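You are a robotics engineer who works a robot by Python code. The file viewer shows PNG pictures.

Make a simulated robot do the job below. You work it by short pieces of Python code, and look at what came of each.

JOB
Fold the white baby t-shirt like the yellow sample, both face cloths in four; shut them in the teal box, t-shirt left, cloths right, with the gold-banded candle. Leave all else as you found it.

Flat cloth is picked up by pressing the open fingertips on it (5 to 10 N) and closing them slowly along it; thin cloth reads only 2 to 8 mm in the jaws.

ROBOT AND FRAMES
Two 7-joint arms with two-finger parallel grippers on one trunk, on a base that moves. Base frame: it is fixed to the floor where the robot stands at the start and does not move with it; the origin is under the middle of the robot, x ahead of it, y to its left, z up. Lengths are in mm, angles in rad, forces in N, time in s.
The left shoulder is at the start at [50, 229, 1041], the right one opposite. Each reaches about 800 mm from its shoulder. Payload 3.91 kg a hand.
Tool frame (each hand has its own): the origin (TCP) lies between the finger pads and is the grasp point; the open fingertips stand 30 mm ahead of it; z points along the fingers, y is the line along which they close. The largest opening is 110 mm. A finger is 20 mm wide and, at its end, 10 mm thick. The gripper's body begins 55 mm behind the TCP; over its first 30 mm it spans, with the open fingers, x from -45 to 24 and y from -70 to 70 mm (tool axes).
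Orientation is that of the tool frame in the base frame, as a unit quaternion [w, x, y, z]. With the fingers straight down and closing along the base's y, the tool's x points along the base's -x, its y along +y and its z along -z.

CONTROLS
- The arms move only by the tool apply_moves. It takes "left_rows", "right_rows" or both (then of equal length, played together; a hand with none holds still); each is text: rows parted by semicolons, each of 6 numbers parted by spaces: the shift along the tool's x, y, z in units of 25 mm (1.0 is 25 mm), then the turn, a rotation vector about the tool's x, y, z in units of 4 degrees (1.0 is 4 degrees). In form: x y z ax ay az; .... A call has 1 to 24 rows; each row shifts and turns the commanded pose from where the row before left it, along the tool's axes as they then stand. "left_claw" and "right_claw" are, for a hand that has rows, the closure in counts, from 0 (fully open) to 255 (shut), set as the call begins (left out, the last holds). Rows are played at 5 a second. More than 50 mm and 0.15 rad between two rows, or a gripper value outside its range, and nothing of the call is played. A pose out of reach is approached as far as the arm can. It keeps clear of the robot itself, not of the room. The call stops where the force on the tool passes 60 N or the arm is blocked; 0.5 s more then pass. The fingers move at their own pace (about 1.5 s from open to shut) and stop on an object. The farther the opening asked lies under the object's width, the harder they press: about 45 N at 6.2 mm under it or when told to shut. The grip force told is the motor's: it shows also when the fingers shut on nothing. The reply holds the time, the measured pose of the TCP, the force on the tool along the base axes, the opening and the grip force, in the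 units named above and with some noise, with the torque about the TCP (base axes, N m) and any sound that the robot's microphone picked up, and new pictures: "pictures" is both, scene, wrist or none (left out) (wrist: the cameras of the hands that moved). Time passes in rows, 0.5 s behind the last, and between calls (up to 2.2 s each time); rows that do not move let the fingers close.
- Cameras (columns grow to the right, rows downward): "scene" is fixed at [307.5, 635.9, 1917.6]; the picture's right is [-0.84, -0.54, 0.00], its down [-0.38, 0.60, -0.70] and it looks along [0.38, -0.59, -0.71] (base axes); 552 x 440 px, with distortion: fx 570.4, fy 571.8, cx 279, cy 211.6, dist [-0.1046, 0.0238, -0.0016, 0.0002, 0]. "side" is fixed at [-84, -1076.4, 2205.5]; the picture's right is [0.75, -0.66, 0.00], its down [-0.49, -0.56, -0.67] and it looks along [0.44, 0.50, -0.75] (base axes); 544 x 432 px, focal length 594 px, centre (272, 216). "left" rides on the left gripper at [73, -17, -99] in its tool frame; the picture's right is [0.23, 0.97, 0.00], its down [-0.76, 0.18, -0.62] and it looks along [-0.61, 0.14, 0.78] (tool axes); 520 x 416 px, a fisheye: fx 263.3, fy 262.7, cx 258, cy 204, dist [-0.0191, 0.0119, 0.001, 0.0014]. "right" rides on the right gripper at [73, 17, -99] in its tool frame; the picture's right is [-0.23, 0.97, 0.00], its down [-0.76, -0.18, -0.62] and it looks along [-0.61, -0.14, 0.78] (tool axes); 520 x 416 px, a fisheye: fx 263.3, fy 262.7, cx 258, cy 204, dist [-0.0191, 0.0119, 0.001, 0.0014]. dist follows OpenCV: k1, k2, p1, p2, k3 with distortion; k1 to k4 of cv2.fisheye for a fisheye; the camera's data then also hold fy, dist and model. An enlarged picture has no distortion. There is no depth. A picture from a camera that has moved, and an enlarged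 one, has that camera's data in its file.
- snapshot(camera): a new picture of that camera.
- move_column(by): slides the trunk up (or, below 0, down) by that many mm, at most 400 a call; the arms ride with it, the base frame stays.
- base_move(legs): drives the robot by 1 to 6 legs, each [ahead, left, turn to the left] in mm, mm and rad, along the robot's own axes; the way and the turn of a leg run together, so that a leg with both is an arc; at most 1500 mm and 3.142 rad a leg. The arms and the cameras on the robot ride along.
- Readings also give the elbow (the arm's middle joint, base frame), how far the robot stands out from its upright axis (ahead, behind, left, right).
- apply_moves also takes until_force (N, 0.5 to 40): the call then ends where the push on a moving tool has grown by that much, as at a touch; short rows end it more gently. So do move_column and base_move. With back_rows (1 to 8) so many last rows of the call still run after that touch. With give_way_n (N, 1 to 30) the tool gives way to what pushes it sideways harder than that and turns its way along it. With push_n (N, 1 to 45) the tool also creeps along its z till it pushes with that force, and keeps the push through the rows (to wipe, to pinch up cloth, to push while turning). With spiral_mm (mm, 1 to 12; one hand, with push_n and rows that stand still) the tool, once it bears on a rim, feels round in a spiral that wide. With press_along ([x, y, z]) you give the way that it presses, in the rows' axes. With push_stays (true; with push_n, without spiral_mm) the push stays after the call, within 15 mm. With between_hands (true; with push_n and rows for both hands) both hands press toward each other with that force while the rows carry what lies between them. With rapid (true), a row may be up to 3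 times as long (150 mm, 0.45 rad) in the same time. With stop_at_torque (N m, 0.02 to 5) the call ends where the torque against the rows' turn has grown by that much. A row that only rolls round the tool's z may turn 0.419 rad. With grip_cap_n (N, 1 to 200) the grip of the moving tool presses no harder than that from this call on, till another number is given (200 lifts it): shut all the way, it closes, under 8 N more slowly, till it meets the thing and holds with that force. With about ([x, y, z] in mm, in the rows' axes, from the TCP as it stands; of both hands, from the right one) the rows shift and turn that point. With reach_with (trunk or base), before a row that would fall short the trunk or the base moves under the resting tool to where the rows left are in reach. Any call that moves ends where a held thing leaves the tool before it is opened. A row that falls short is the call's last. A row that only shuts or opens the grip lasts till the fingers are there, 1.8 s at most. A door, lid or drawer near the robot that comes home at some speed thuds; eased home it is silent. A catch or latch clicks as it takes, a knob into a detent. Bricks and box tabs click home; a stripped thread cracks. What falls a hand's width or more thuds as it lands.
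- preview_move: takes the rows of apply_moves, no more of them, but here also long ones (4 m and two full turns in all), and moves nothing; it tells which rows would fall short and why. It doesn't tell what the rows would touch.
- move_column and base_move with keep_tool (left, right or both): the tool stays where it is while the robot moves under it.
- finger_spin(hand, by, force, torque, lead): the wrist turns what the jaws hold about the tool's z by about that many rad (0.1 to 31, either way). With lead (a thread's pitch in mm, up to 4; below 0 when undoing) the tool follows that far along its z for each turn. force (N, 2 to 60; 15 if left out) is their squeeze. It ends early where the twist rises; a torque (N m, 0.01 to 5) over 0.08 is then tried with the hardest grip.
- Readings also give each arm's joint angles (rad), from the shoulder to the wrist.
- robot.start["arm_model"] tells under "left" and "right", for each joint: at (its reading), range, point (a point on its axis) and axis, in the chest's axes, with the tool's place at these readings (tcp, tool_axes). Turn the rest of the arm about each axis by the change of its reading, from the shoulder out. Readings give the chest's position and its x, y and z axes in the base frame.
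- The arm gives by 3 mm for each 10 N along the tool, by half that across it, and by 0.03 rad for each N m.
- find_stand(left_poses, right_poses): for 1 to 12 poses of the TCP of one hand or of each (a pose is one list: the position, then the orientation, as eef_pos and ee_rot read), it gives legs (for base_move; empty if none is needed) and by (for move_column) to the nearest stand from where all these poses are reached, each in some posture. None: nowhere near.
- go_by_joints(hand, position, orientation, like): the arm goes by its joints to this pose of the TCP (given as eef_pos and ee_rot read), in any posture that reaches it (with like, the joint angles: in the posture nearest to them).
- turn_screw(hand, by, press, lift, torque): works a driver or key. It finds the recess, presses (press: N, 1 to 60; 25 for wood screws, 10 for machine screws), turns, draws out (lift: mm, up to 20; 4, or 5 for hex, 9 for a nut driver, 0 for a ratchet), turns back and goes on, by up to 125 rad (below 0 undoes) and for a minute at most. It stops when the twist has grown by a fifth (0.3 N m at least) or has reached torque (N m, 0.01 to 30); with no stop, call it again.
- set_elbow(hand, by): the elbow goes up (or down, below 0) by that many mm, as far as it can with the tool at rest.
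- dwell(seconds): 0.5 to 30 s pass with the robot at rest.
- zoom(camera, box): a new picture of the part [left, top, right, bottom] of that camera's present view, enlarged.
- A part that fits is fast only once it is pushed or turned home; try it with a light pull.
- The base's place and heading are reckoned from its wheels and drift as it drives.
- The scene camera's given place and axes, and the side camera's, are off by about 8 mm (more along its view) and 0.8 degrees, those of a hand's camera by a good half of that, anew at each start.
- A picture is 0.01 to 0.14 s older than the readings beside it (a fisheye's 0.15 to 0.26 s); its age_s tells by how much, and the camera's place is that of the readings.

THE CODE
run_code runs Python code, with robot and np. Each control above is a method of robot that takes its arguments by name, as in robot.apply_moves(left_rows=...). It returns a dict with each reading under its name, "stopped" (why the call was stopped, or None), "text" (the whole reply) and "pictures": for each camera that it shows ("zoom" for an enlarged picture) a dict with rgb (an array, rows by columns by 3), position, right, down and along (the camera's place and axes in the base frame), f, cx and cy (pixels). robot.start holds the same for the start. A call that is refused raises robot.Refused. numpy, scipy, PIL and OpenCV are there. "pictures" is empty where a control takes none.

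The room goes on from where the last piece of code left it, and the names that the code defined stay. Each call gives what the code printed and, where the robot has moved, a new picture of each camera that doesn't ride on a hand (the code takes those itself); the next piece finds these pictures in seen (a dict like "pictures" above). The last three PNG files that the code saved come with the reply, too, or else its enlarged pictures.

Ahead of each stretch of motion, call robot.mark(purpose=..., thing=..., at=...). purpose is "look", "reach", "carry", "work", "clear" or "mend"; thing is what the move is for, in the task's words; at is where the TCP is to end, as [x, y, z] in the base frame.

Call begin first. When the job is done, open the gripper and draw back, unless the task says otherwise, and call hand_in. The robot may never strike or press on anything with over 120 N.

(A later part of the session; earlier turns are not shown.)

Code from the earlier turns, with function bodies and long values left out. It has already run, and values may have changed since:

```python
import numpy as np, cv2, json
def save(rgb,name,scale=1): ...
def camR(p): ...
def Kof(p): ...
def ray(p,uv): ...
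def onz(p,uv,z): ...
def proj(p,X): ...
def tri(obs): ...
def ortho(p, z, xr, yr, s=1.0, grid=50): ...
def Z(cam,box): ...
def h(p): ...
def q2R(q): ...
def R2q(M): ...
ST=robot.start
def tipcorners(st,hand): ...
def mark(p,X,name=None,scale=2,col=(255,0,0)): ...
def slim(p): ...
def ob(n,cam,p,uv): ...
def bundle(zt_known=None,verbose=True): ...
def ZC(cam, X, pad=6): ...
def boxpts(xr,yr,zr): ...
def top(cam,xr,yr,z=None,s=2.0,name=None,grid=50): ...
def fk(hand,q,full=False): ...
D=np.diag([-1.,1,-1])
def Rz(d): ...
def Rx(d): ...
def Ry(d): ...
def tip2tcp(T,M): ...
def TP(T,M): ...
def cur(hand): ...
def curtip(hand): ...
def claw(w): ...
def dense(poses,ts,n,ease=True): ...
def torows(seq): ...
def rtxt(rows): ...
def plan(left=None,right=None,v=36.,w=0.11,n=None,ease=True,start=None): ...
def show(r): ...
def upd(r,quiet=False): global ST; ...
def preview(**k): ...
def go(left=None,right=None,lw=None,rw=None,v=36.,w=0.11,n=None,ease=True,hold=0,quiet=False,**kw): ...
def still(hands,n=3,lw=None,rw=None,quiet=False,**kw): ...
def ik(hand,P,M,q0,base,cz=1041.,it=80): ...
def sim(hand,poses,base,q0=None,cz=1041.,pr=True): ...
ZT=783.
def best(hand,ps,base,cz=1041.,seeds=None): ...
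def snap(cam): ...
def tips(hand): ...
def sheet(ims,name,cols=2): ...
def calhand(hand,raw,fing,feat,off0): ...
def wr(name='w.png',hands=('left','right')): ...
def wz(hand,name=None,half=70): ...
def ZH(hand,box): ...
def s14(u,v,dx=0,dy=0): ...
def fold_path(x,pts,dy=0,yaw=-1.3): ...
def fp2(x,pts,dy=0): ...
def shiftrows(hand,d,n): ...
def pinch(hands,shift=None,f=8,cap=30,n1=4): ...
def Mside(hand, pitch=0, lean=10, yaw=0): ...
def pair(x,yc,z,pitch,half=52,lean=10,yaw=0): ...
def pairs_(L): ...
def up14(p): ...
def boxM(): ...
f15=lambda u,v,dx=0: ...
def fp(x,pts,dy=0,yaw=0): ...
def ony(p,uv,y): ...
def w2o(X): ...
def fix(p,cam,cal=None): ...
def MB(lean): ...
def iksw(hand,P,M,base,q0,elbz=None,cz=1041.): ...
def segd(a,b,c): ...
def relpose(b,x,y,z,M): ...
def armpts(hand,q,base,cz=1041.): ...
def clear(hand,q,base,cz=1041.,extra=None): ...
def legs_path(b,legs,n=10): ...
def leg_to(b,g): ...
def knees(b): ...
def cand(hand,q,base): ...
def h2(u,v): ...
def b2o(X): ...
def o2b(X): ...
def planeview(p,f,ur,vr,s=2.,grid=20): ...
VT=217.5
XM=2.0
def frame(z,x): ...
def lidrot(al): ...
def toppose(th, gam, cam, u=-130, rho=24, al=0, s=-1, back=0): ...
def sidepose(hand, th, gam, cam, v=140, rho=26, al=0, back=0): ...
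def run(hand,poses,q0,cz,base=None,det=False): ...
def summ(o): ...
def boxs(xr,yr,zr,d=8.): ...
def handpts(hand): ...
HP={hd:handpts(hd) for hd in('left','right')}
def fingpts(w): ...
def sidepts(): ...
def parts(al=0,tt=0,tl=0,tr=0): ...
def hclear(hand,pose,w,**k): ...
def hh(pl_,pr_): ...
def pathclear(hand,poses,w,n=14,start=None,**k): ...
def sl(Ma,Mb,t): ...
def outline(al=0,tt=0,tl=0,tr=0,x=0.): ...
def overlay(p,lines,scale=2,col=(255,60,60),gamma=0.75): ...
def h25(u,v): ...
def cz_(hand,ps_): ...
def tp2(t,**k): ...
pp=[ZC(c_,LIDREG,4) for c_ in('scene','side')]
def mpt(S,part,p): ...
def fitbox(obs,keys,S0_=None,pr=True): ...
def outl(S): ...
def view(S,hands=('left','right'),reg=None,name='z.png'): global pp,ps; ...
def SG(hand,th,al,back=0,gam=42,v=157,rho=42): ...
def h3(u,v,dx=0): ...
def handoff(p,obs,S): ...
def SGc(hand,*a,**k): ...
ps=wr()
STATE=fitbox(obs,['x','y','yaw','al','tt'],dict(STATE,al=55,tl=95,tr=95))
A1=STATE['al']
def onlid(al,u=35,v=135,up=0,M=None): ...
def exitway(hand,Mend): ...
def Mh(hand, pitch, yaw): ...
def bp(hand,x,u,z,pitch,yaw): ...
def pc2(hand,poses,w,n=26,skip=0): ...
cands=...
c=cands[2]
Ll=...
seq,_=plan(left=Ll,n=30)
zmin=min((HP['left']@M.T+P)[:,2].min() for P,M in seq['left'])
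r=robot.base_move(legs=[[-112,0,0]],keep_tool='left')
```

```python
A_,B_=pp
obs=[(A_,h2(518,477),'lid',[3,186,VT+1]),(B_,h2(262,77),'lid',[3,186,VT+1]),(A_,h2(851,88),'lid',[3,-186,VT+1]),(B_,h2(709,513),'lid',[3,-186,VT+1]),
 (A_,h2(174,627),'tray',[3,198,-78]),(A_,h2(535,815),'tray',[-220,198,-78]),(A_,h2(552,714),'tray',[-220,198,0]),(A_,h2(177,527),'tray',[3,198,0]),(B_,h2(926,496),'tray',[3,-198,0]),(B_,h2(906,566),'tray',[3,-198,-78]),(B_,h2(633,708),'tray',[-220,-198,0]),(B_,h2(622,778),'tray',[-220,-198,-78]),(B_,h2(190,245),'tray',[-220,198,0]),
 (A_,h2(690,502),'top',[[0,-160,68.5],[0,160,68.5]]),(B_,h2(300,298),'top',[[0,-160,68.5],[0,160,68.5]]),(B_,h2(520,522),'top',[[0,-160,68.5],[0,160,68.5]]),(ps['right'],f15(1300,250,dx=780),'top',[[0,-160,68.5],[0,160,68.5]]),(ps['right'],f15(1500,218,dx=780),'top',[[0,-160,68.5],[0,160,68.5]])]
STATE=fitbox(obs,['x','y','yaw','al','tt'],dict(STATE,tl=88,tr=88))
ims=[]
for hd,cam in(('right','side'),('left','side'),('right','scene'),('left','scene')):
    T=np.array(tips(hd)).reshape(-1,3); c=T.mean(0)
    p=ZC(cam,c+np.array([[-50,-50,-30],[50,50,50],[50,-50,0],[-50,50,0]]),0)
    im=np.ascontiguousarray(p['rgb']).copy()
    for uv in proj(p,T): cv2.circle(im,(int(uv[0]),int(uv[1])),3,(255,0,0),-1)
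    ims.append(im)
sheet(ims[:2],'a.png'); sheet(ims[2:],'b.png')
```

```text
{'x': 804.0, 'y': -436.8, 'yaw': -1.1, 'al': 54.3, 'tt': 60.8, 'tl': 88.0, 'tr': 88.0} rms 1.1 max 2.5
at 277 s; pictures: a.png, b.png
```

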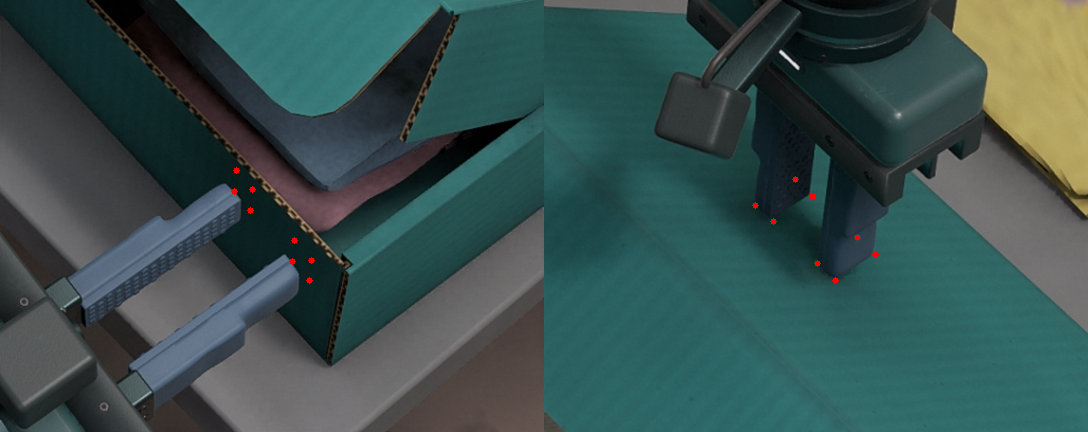

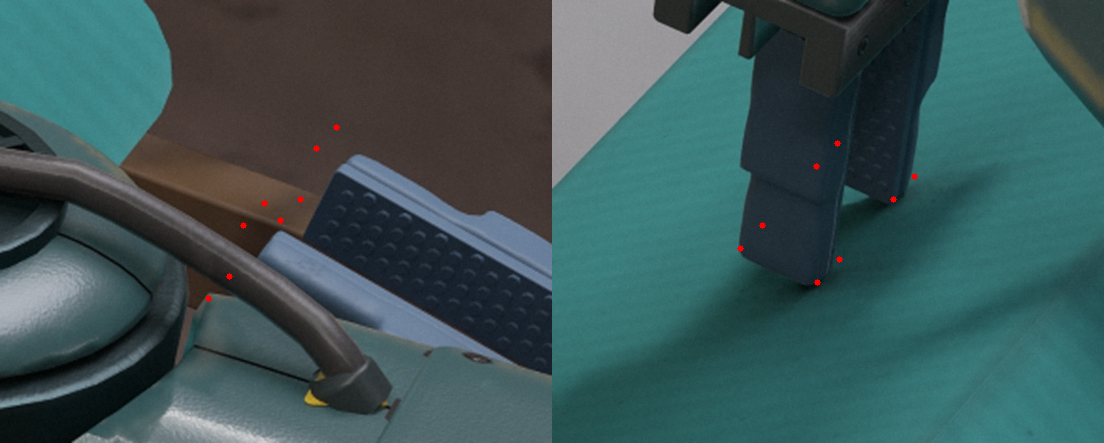

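```python
BO=np.array([STATE['x'],STATE['y'],861.]); BYAW=STATE['yaw']; A1=STATE['al']
BF=np.array(ST['robot x, y, heading'],float); BF[:2]=ST['chest position'][:2]
tl_=o2b(curtip('left')); print('left tip in box frame',np.round(tl_,1),np.round(o2b(onlid(A1,v=131)[0]+[0,0,-30]),1))
# the left fingertips' place on the lid as they touch it now
a=np.radians(A1); e=np.array([tl_[0]-9-XM,tl_[2]]); VL=-e[0]*np.sin(a)+e[1]*np.cos(a); NL=e[0]*np.cos(a)+e[1]*np.sin(a); print(VL,NL)
def lidp(al,dn=0):
    a=np.radians(al); return TP(b2o([XM-VL*np.sin(a)+NL*np.cos(a)+9,tl_[1],VL*np.cos(a)+NL*np.sin(a)+dn]),cur0L)
cur0L=cur('left')[1]
CR=np.array([5.,0,2.5]); UT=-35
def edgep(x,z,u=UT,pitch=45,corr=True):
    p=np.radians(pitch); P,M=TP(b2o([x-9*np.cos(p),u,z-9*np.sin(p)]),Mh('right',pitch,0)); return (P+CR*corr,M)
def onflap(al,tt,rho=54,off=0,**k):
    a=np.radians(al); w=np.radians(al+tt)
    return edgep(XM-VT*np.sin(a)-rho*np.sin(w)+(1.5+off)*np.cos(w),VT*np.cos(a)+rho*np.cos(w)+(1.5+off)*np.sin(w),**k)
steps=[(56,61,edgep(-266,84,-140,80)),(60,61,edgep(-258,92,-75,58)),(66,61,onflap(66,61,off=14)),(66,61,onflap(66,61))]+[(66,t,onflap(66,t)) for t in(72,83,94,105,116)]
for al,tt,P in steps:
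    Pt=(P[0]-CR,P[1]); c=hclear('right',Pt,26,al=al,tt=tt,tl=88,tr=88); print(al,tt,np.round(o2b(Pt[0]+30*Pt[1][:,2])),c['top'],c['tray'],c['lid'],hh(lidp(al),Pt))
Ll=[lidp(s[0]) for s in steps]; Rr=[s[2] for s in steps]
print(summ(run('right',Rr,ST['right_joint angles'],1222)))
preview(left=Ll,right=Rr,v=20.,w=0.11)
```

```text
left tip in box frame [-97.6  34.3  83.4] [-94.5  35.   77.7]
136.86855294589122 4.289644727176793
56 61 [-268. -140.   75.] (108, 26) (147, 79) (164, 94) 173
60 61 [-263.  -75.   84.] (104, 19) (164, 87) (136, 72) 109
66 61 [-256.  -35.   62.] (96, 11) (151, 67) (106, 54) 75
66 61 [-247.  -35.   51.] (82, 1) (137, 53) (93, 53) 71
66 72 [-240.  -35.   43.] (82, 0) (126, 42) (83, 53) 69
66 83 [-232.  -35.   37.] (73, 0) (116, 33) (73, 52) 67
66 94 [-223.  -35.   32.] (62, 1) (106, 25) (62, 49) 64
66 105 [-213.  -35.   29.] (53, 0) (97, 21) (53, 44) 59
66 116 [-203.  -35.   28.] (44, 0) (90, 23) (44, 37) 52
err 0/0.00 margin 0.16(j5) q4 1.95..2.30
12 rows: every row is in reach
at 277 s; pictures: scene, side
```

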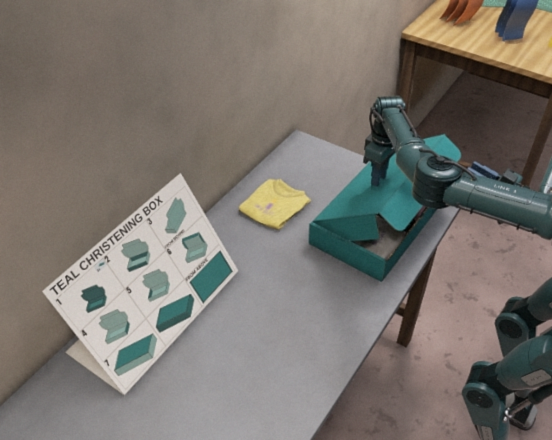

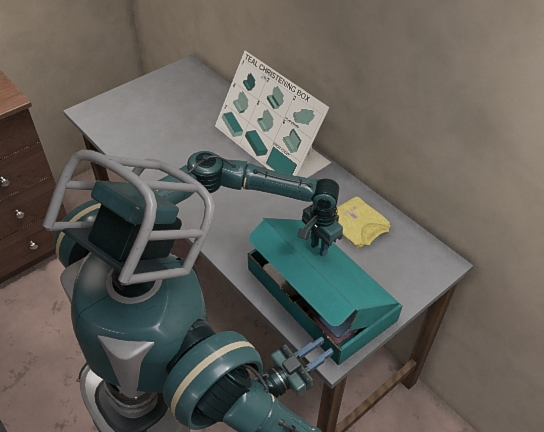

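```python
s1=[(55.5,61,edgep(-266,86,-140,80)),(58,61,edgep(-258,102,-72,58)),(61,61,onflap(61,61,off=14))]
s2=[(62,61,onflap(62,61))]+[(a,t,onflap(a,t)) for a,t in((63,72),(64,83),(65,94),(66,104),(67,114))]
for al,tt,P in s1+s2:
    Pt=(P[0]-CR,P[1]); c=hclear('right',Pt,26,al=al,tt=tt,tl=88,tr=88); print(al,tt,np.round(o2b(Pt[0]+30*Pt[1][:,2])),c['top'],c['tray'],hh(lidp(al),Pt))
if 'every row' in preview(left=[lidp(s[0]) for s in s1+s2],right=[s[2] for s in s1+s2]):
    robot.mark(purpose='reach',thing='front flap of the teal box lid',at=np.round(s2[0][2][0]).tolist())
    r=go(left=[lidp(s[0]) for s in s1],right=[s[2] for s in s1],v=26.,w=0.12)
    if not r['stopped']:
        robot.mark(purpose='work',thing='front flap of the teal box lid',at=np.round(s2[-1][2][0]).tolist())
        r=go(left=[lidp(s[0]) for s in s2],right=[s[2] for s in s2],v=10.); print(ST['left_ft_torque'],ST['right_ft_torque'])
    view(dict(STATE,al=67,tt=114))
```

```text
55.5 61 [-268. -140.   77.] (109, 27) (148, 81) 173
58 61 [-263.  -72.   94.] (107, 22) (171, 96) 110
61 61 [-249.  -35.   84.] (94, 10) (162, 82) 72
62 61 [-243.  -35.   68.] (81, 0) (146, 65) 68
63 72 [-237.  -35.   55.] (84, 0) (133, 52) 67
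64 83 [-231.  -35.   45.] (75, 0) (121, 39) 65
65 94 [-222.  -35.   36.] (63, 1) (109, 29) 63
66 104 [-214.  -35.   29.] (53, 0) (98, 22) 59
67 114 [-205.  -35.   25.] (45, 0) (89, 19) 54
11 rows: every row is in reach
t 278.8 stop=None
 l tip [ 699.  -400.9  932.5] z[ 0.  0. -1.] y[0.01 1.   0.  ] F [0.8, -0.2, 3.7] w 25.6 g 0 elb [ 495. -183. 1195.] q [ 1.49  0.17 -1.67  1.07  1.56 -1.43  0.87]
 r tip [ 560.  -467.1  947.2] z[ 0.71 -0.01 -0.71] y[0.02 1.   0.  ] F [-0.6, 0.1, -0.6] w 25.6 g 0 elb [ 406. -749. 1004.] q [ 0.75  0.3  -1.32  2.17  0.03 -1.9   1.37]
 base [142.8, -452.5, 0.019] chest [141.6, -451.1, 1221.2]
 left joints allow a turn about the tool's z of: [3.84, -2.094] | right joints allow a turn about the tool's z of: [1.92, -5.76]
t 280.9 stop=None
 l tip [ 691.9 -400.7  919. ] z[ 0.01 -0.   -1.  ] y[0.01 1.   0.  ] F [3.4, -1.1, 3.4] w 25.6 g 0 elb [ 494. -178. 1188.] q [ 1.47  0.19 -1.68  1.11  1.53 -1.4   0.9 ]
 r tip [ 601.6 -468.6  887.4] z[ 0.71 -0.01 -0.71] y[0.02 1.   0.  ] F [-5.2, 0.2, -1.0] w 25.6 g 0 elb [ 397. -760. 1000.] q [ 0.72  0.34 -1.35  1.96  0.   -1.64  1.39]
 base [142.8, -452.5, 0.019] chest [141.6, -451.0, 1222.5]
 left joints allow a turn about the tool's z of: [3.84, -2.094] | right joints allow a turn about the tool's z of: [2.094, -5.585]
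[0.01, 0.03, 0.05] [-0.04, -0.08, 0.0]
at 281 s; pictures: scene, side, w.png, a.png, b.png
```

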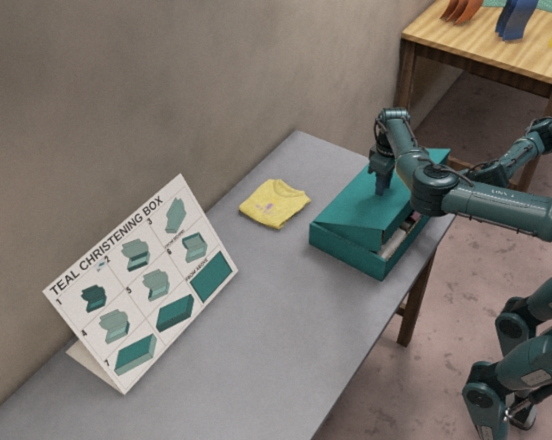

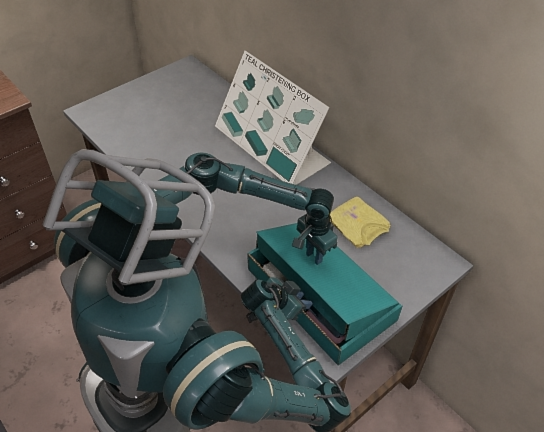

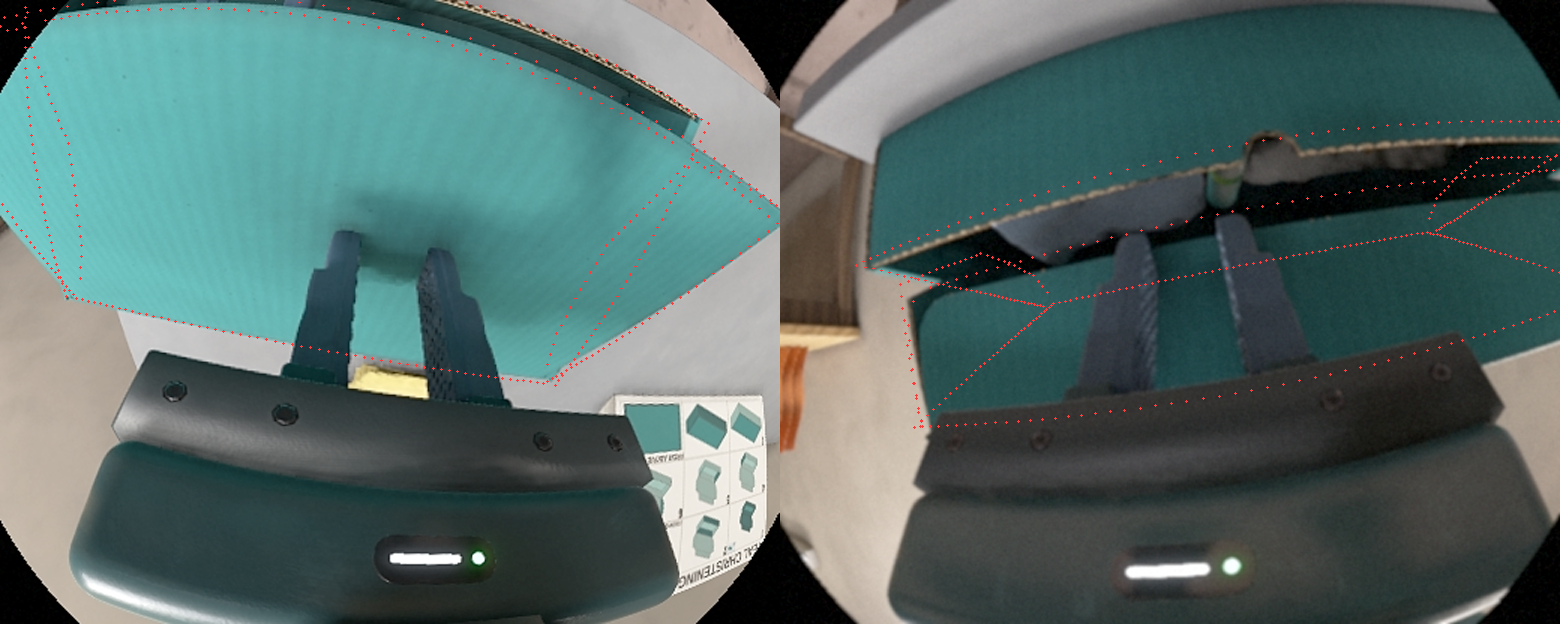

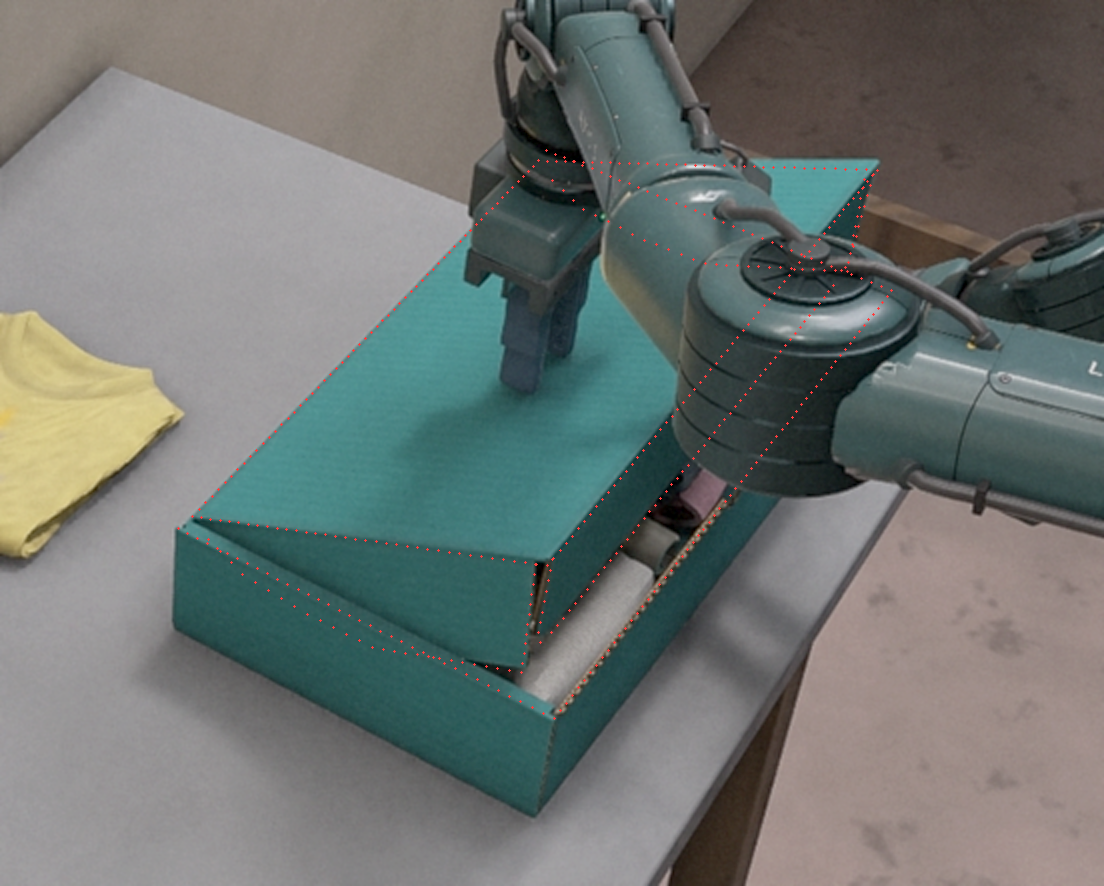

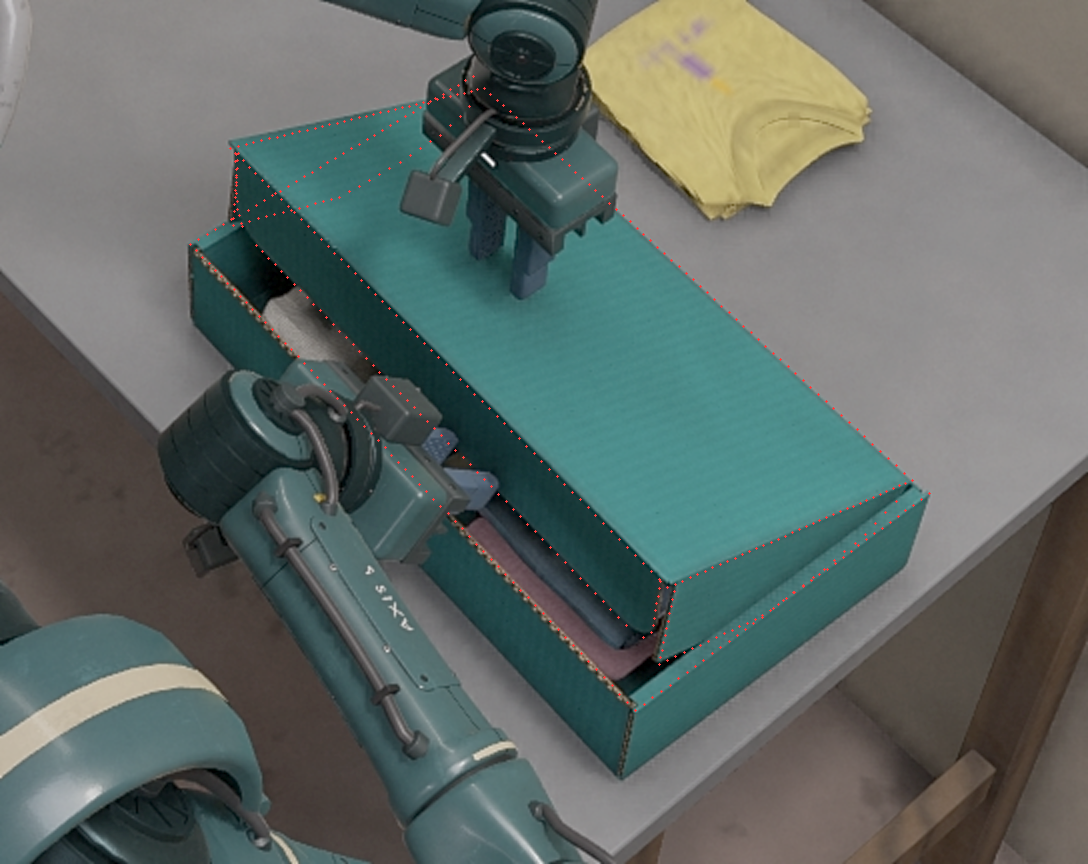

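```python
s3=[(69.5,edgep(-202.5,29.5)),(72.5,edgep(-207,28.5)),(75.5,edgep(-211.5,28.5)),(77.5,edgep(-222,33)),(79.5,edgep(-240,44)),(82,edgep(-262,58))]
Ll=[lidp(s[0]) for s in s3]; Rr=[s[1] for s in s3]
print([hh(a,b) for a,b in zip(Ll,Rr)])
if 'every row' in preview(left=Ll,right=Rr,v=8.):
    robot.mark(purpose='work',thing='lid of the teal box',at=np.round(lidp(90)[0]).tolist())
    r=go(left=Ll,right=Rr,v=8.); print(ST['left_ft_torque'],ST['right_ft_torque'])
    view(dict(STATE,al=81.5,tt=93))
```

```text
[47, 44, 41, 41, 49, 69]
10 rows: every row is in reach
t 283.3 stop=None
 l tip [ 680.2 -399.9  884.4] z[ 0.  0. -1.] y[0.02 1.   0.  ] F [1.3, -2.0, 4.0] w 25.6 g 1 elb [ 491. -175. 1170.] q [ 1.41  0.2  -1.7   1.13  1.49 -1.36  0.92]
 r tip [ 541.4 -466.4  915.9] z[ 0.71 -0.02 -0.7 ] y[ 0.02  1.   -0.  ] F [-0.6, 0.1, -0.9] w 25.6 g 0 elb [ 390. -752.  991.] q [ 0.69  0.31 -1.4   2.16 -0.06 -1.86  1.42]
 base [142.8, -452.5, 0.019] chest [141.9, -451.4, 1221.7]
 left joints allow a turn about the tool's z of: [3.84, -2.094] | right joints allow a turn about the tool's z of: [1.92, -5.411]
[-0.05, 0.01, 0.04] [-0.03, -0.13, -0.05]
at 283 s; pictures: scene, side, w.png, a.png, b.png
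```

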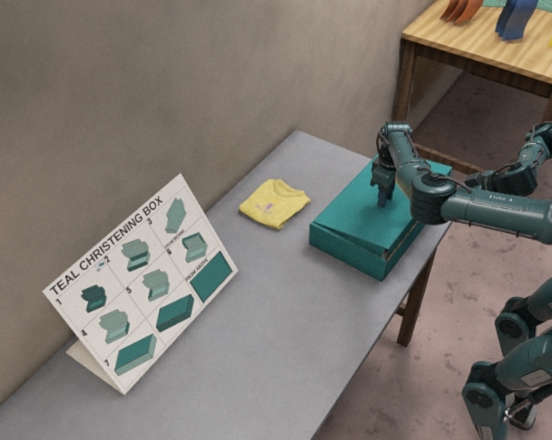

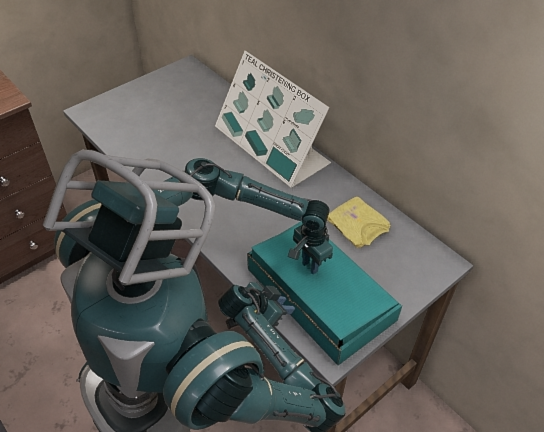

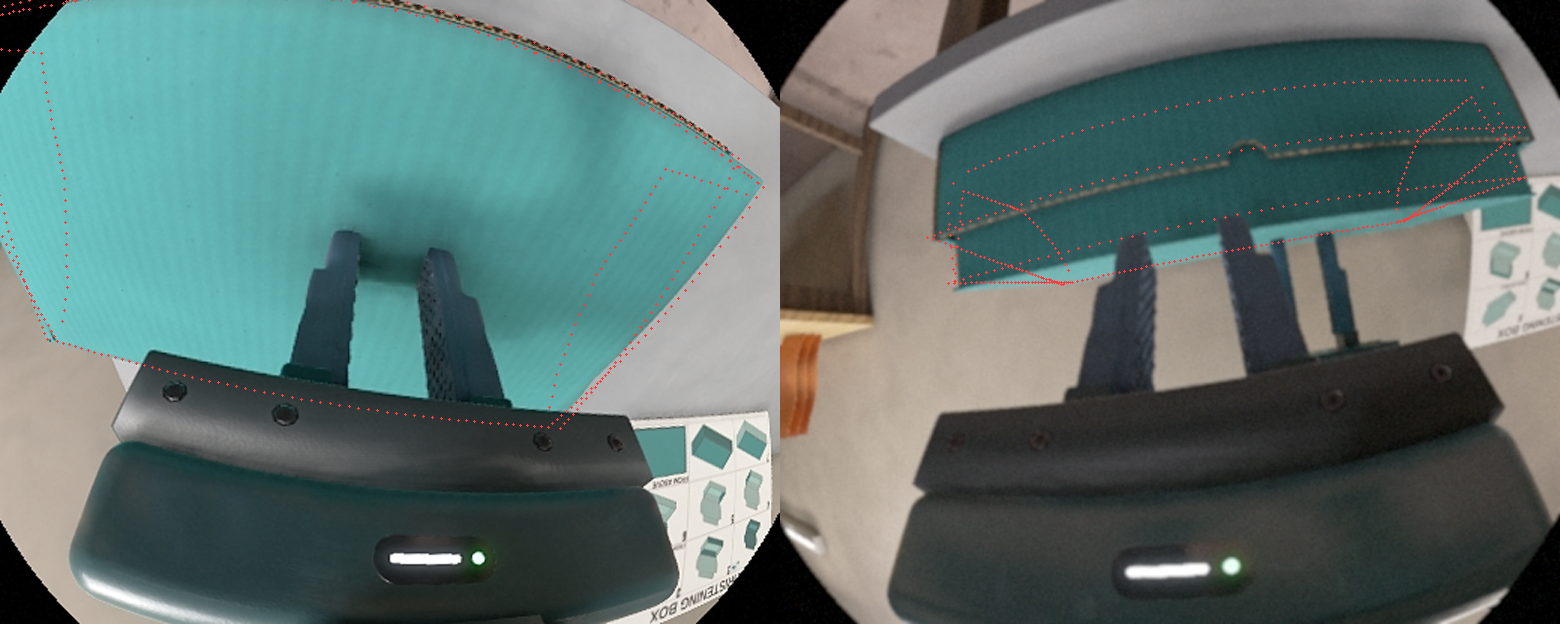

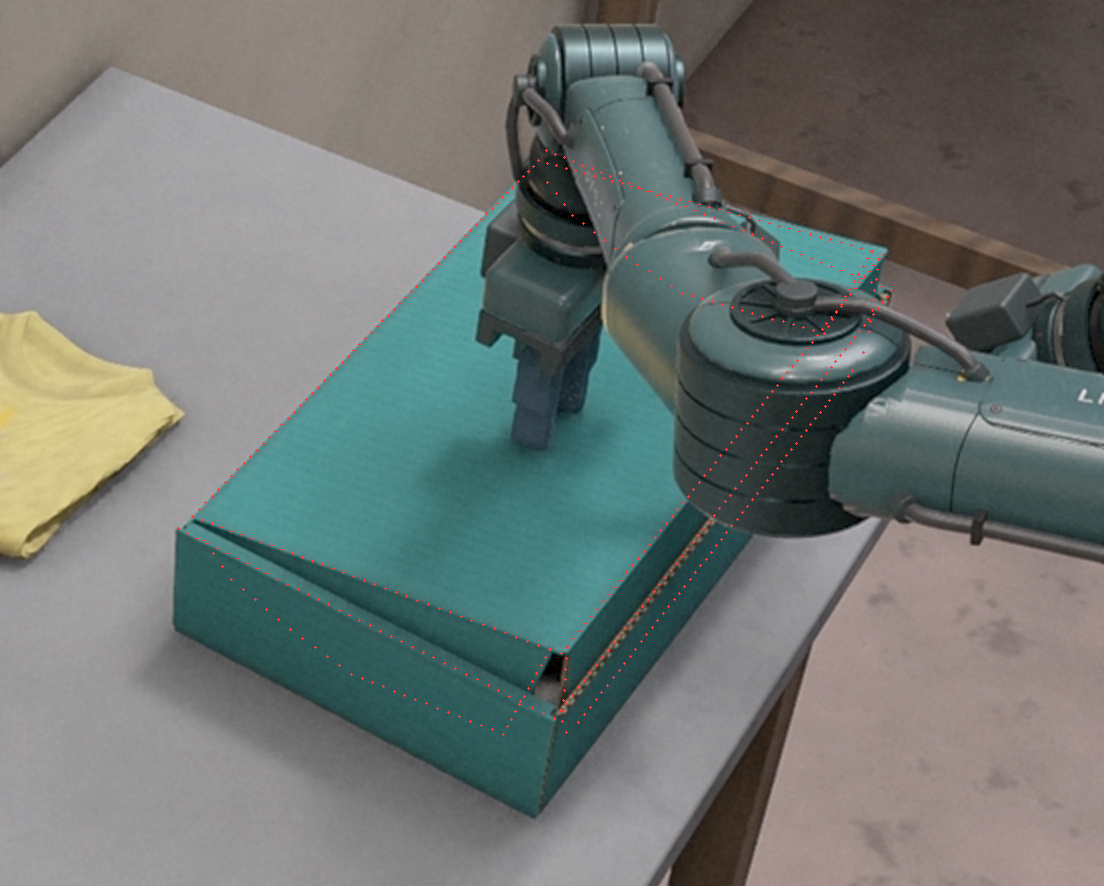

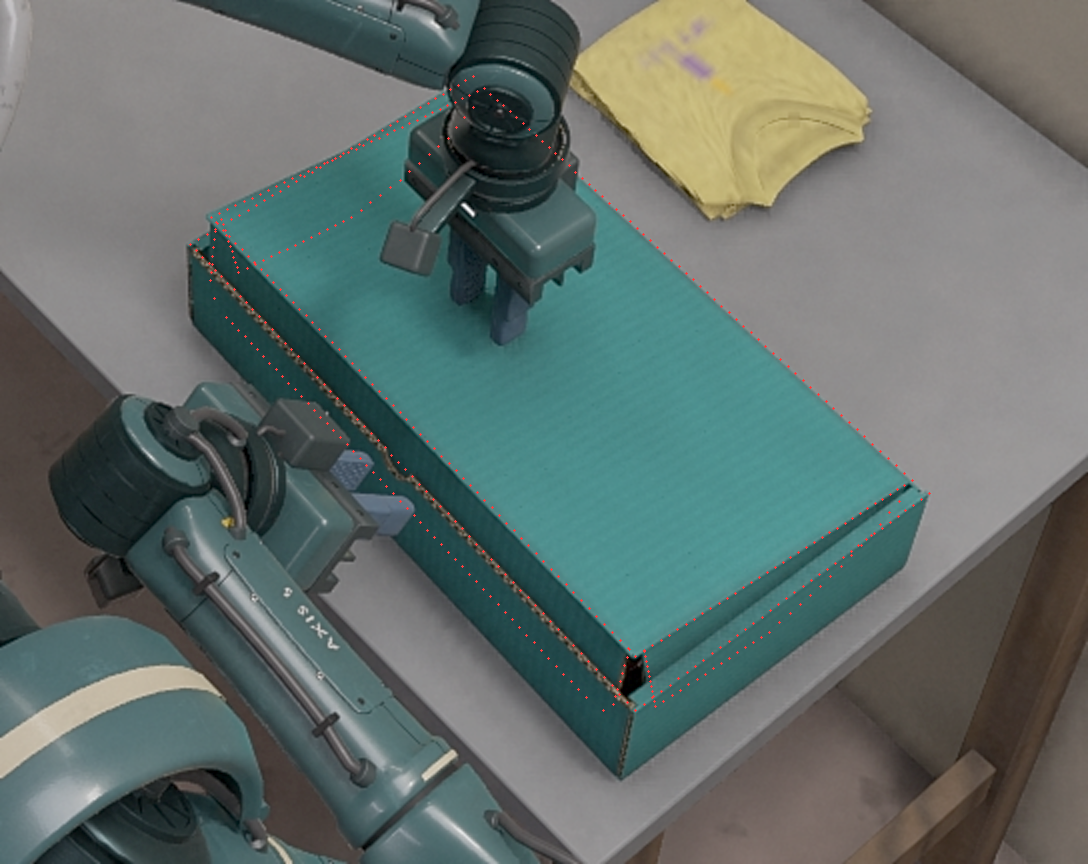

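```python
Ll=[lidp(85),lidp(88),lidp(90),lidp(91.8)]; print([np.round(P+30*M[:,2],1) for P,M in Ll])
robot.mark(purpose='work',thing='lid of the teal box',at=np.round(Ll[-1][0]).tolist())
r=go(left=Ll,v=4.5,ease=False,until_force=10.)
r=upd(robot.dwell(seconds=2.))
REG3=np.array([[570,-225,783],[570,-650,783],[815,-225,783],[815,-650,783],[570,-225,880],[570,-650,880],[815,-225,880],[815,-650,880]])
view(None,reg=REG3)
```

```text
[array([ 679.7, -400.2,  877.2]), array([ 679. , -400.2,  870.1]), array([ 678.8, -400.2,  865.3]), array([ 678.7, -400.2,  861. ])]
t 284.9 stop=None
 l tip [ 678.2 -400.   860.5] z[ 0. -0. -1.] y[0.02 1.   0.  ] F [0.3, -0.2, 4.5] w 25.6 g 0 elb [ 489. -178. 1156.] q [ 1.37  0.19 -1.71  1.11  1.46 -1.32  0.92]
 r tip [ 541.6 -466.2  915.9] z[ 0.71 -0.02 -0.7 ] y[ 0.02  1.   -0.01] F [-0.6, 0.0, -0.7] w 25.6 g 0 elb [ 391. -752.  991.] q [ 0.69  0.31 -1.4   2.16 -0.06 -1.86  1.42]
 base [142.8, -452.5, 0.019] chest [141.7, -451.3, 1221.7]
 left joints allow a turn about the tool's z of: [3.84, -2.094]
t 286.9 stop=None
 l tip [ 678.3 -400.   860.5] z[ 0.01 -0.   -1.  ] y[0.02 1.   0.  ] F [0.6, -0.3, 4.5] w 25.6 g 0 elb [ 489. -178. 1156.] q [ 1.37  0.19 -1.71  1.11  1.46 -1.32  0.92]
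 r tip [ 541.6 -466.3  915.8] z[ 0.71 -0.02 -0.7 ] y[ 0.02  1.   -0.01] F [-0.5, 0.0, -0.9] w 25.6 g 0 elb [ 391. -752.  991.] q [ 0.69  0.31 -1.4   2.16 -0.06 -1.86  1.42]
 base [142.8, -452.5, 0.019] chest [141.8, -451.3, 1221.7]
at 287 s; pictures: scene, side, w.png, a.png, b.png
```

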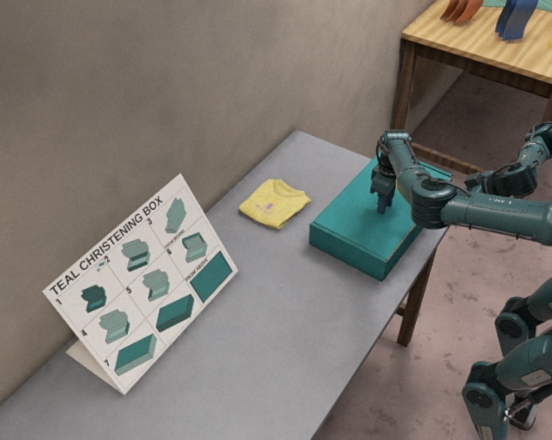

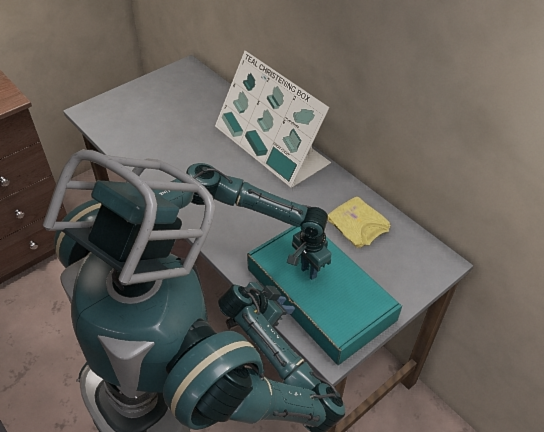

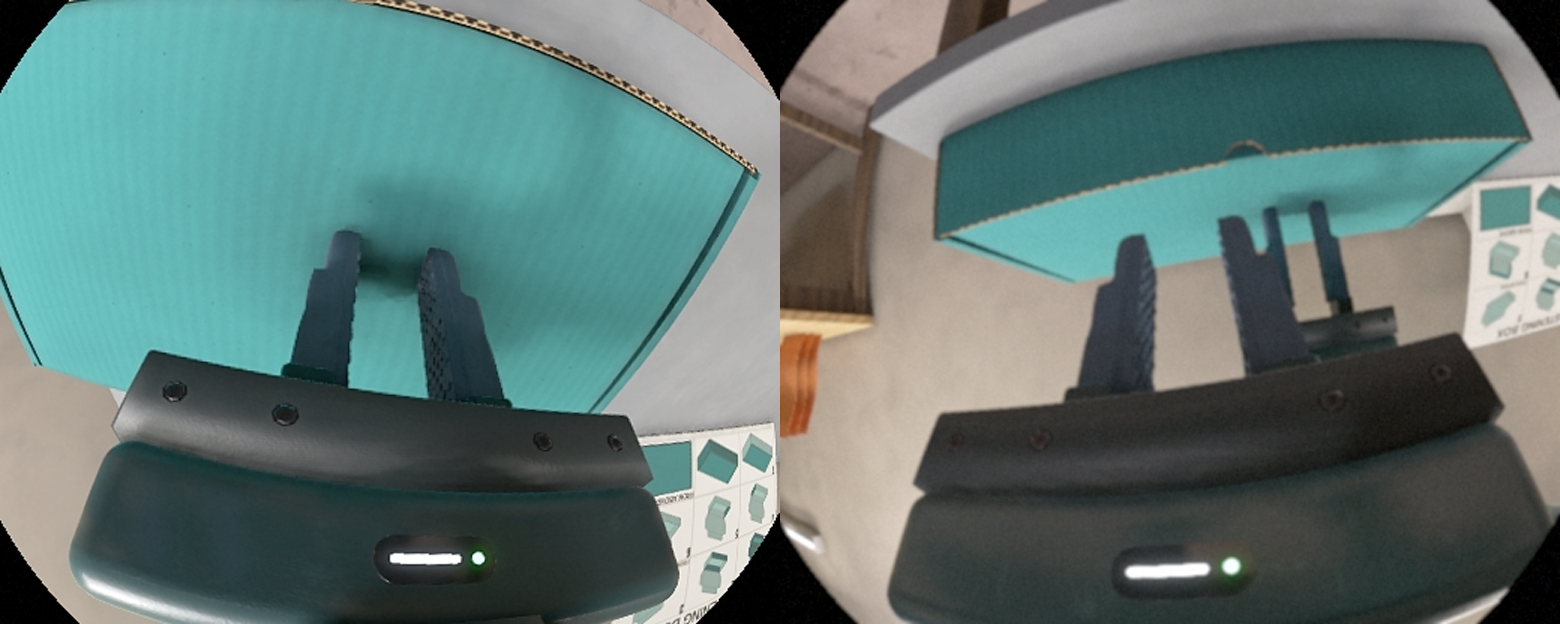

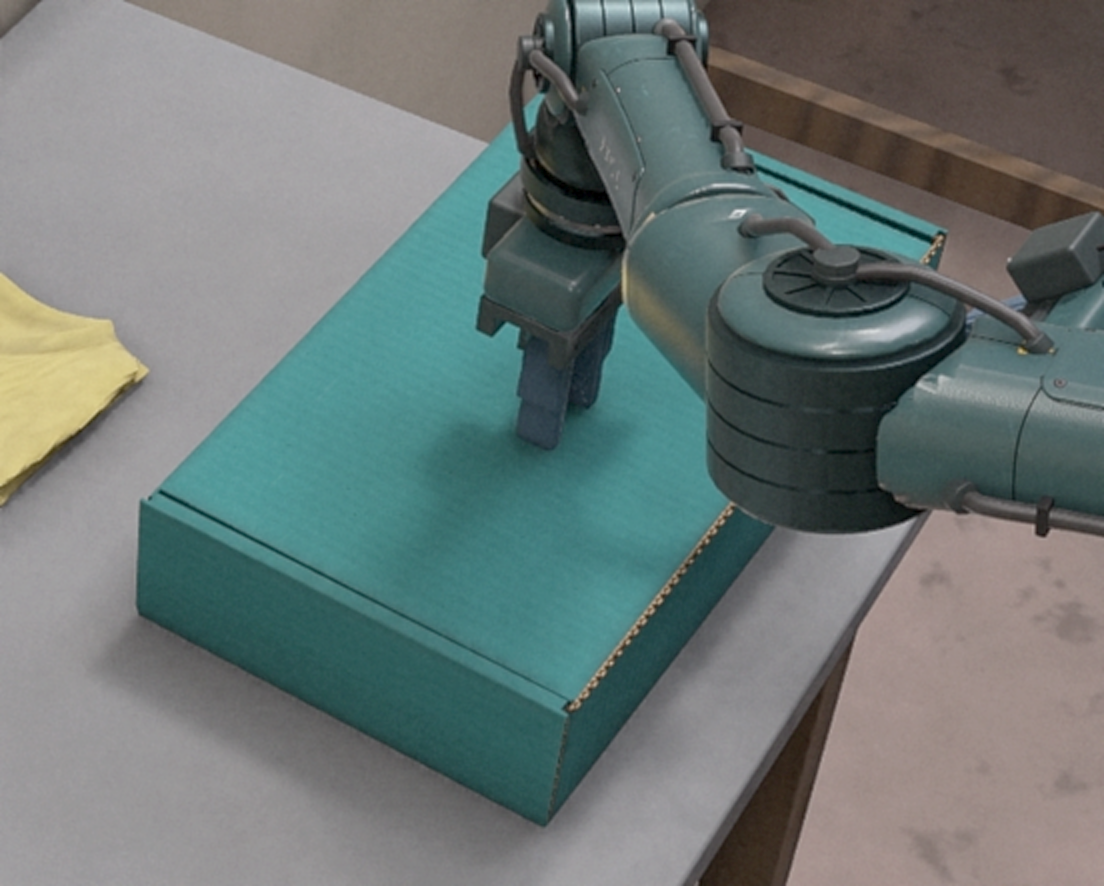

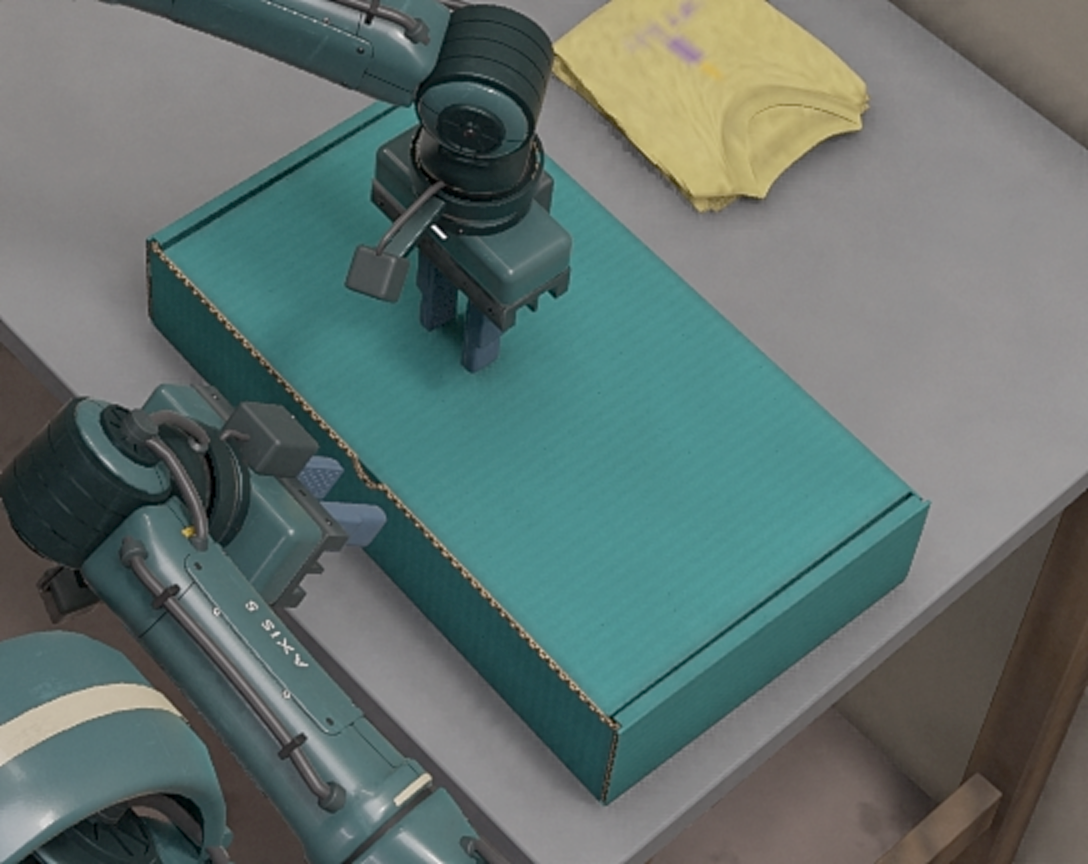

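```python
Ll=[TP(np.array([676,-398,890.]),cur0L),TP(np.array([640,-340,960.]),cur0L),TP(np.array([560,-240,1000.]),cur0L)]
Mr=cur('right')[1]
Rr=[TP(np.array([538,-480,922.]),Mr),TP(np.array([533,-530,945.]),sl(Mr,Rz(BYAW)@D,.35)),TP(np.array([525,-600,975.]),sl(Mr,Rz(BYAW)@D,.8))]
print([hh(a,b) for a,b in zip(Ll,Rr)])
if 'every row' in preview(left=Ll,right=Rr,v=26.):
    robot.mark(purpose='clear',thing='lid of the teal box',at=np.round(Ll[-1][0]).tolist())
    r=go(left=Ll,right=Rr,v=26.,lw=110,rw=110)
    view(None,reg=REG3)
```

```text
[66, 86, 219]
11 rows: every row is in reach
t 289.4 stop=None
 l tip [ 560.  -239.8  999.5] z[ 0.    0.01 -1.  ] y[0.01 1.   0.01] F [-0.5, -0.7, -0.4] w 110.0 g 0 elb [ 395.   10. 1232.] q [ 1.63  0.89 -1.65  1.96  1.59 -1.53  1.04]
 r tip [ 524.8 -599.2  974.9] z[ 0.16 -0.   -0.99] y[0.02 1.   0.  ] F [-0.4, 0.1, -0.9] w 110.0 g 0 elb [ 402. -872. 1092.] q [ 0.96  0.74 -1.02  2.24  1.12 -1.88  1.31]
 base [142.8, -452.5, 0.019] chest [141.9, -451.1, 1221.8]
 left joints allow a turn about the tool's z of: [4.014, -1.92] | right joints allow a turn about the tool's z of: [1.745, -4.363]
at 289 s; pictures: scene, side, w.png, a.png, b.png
```

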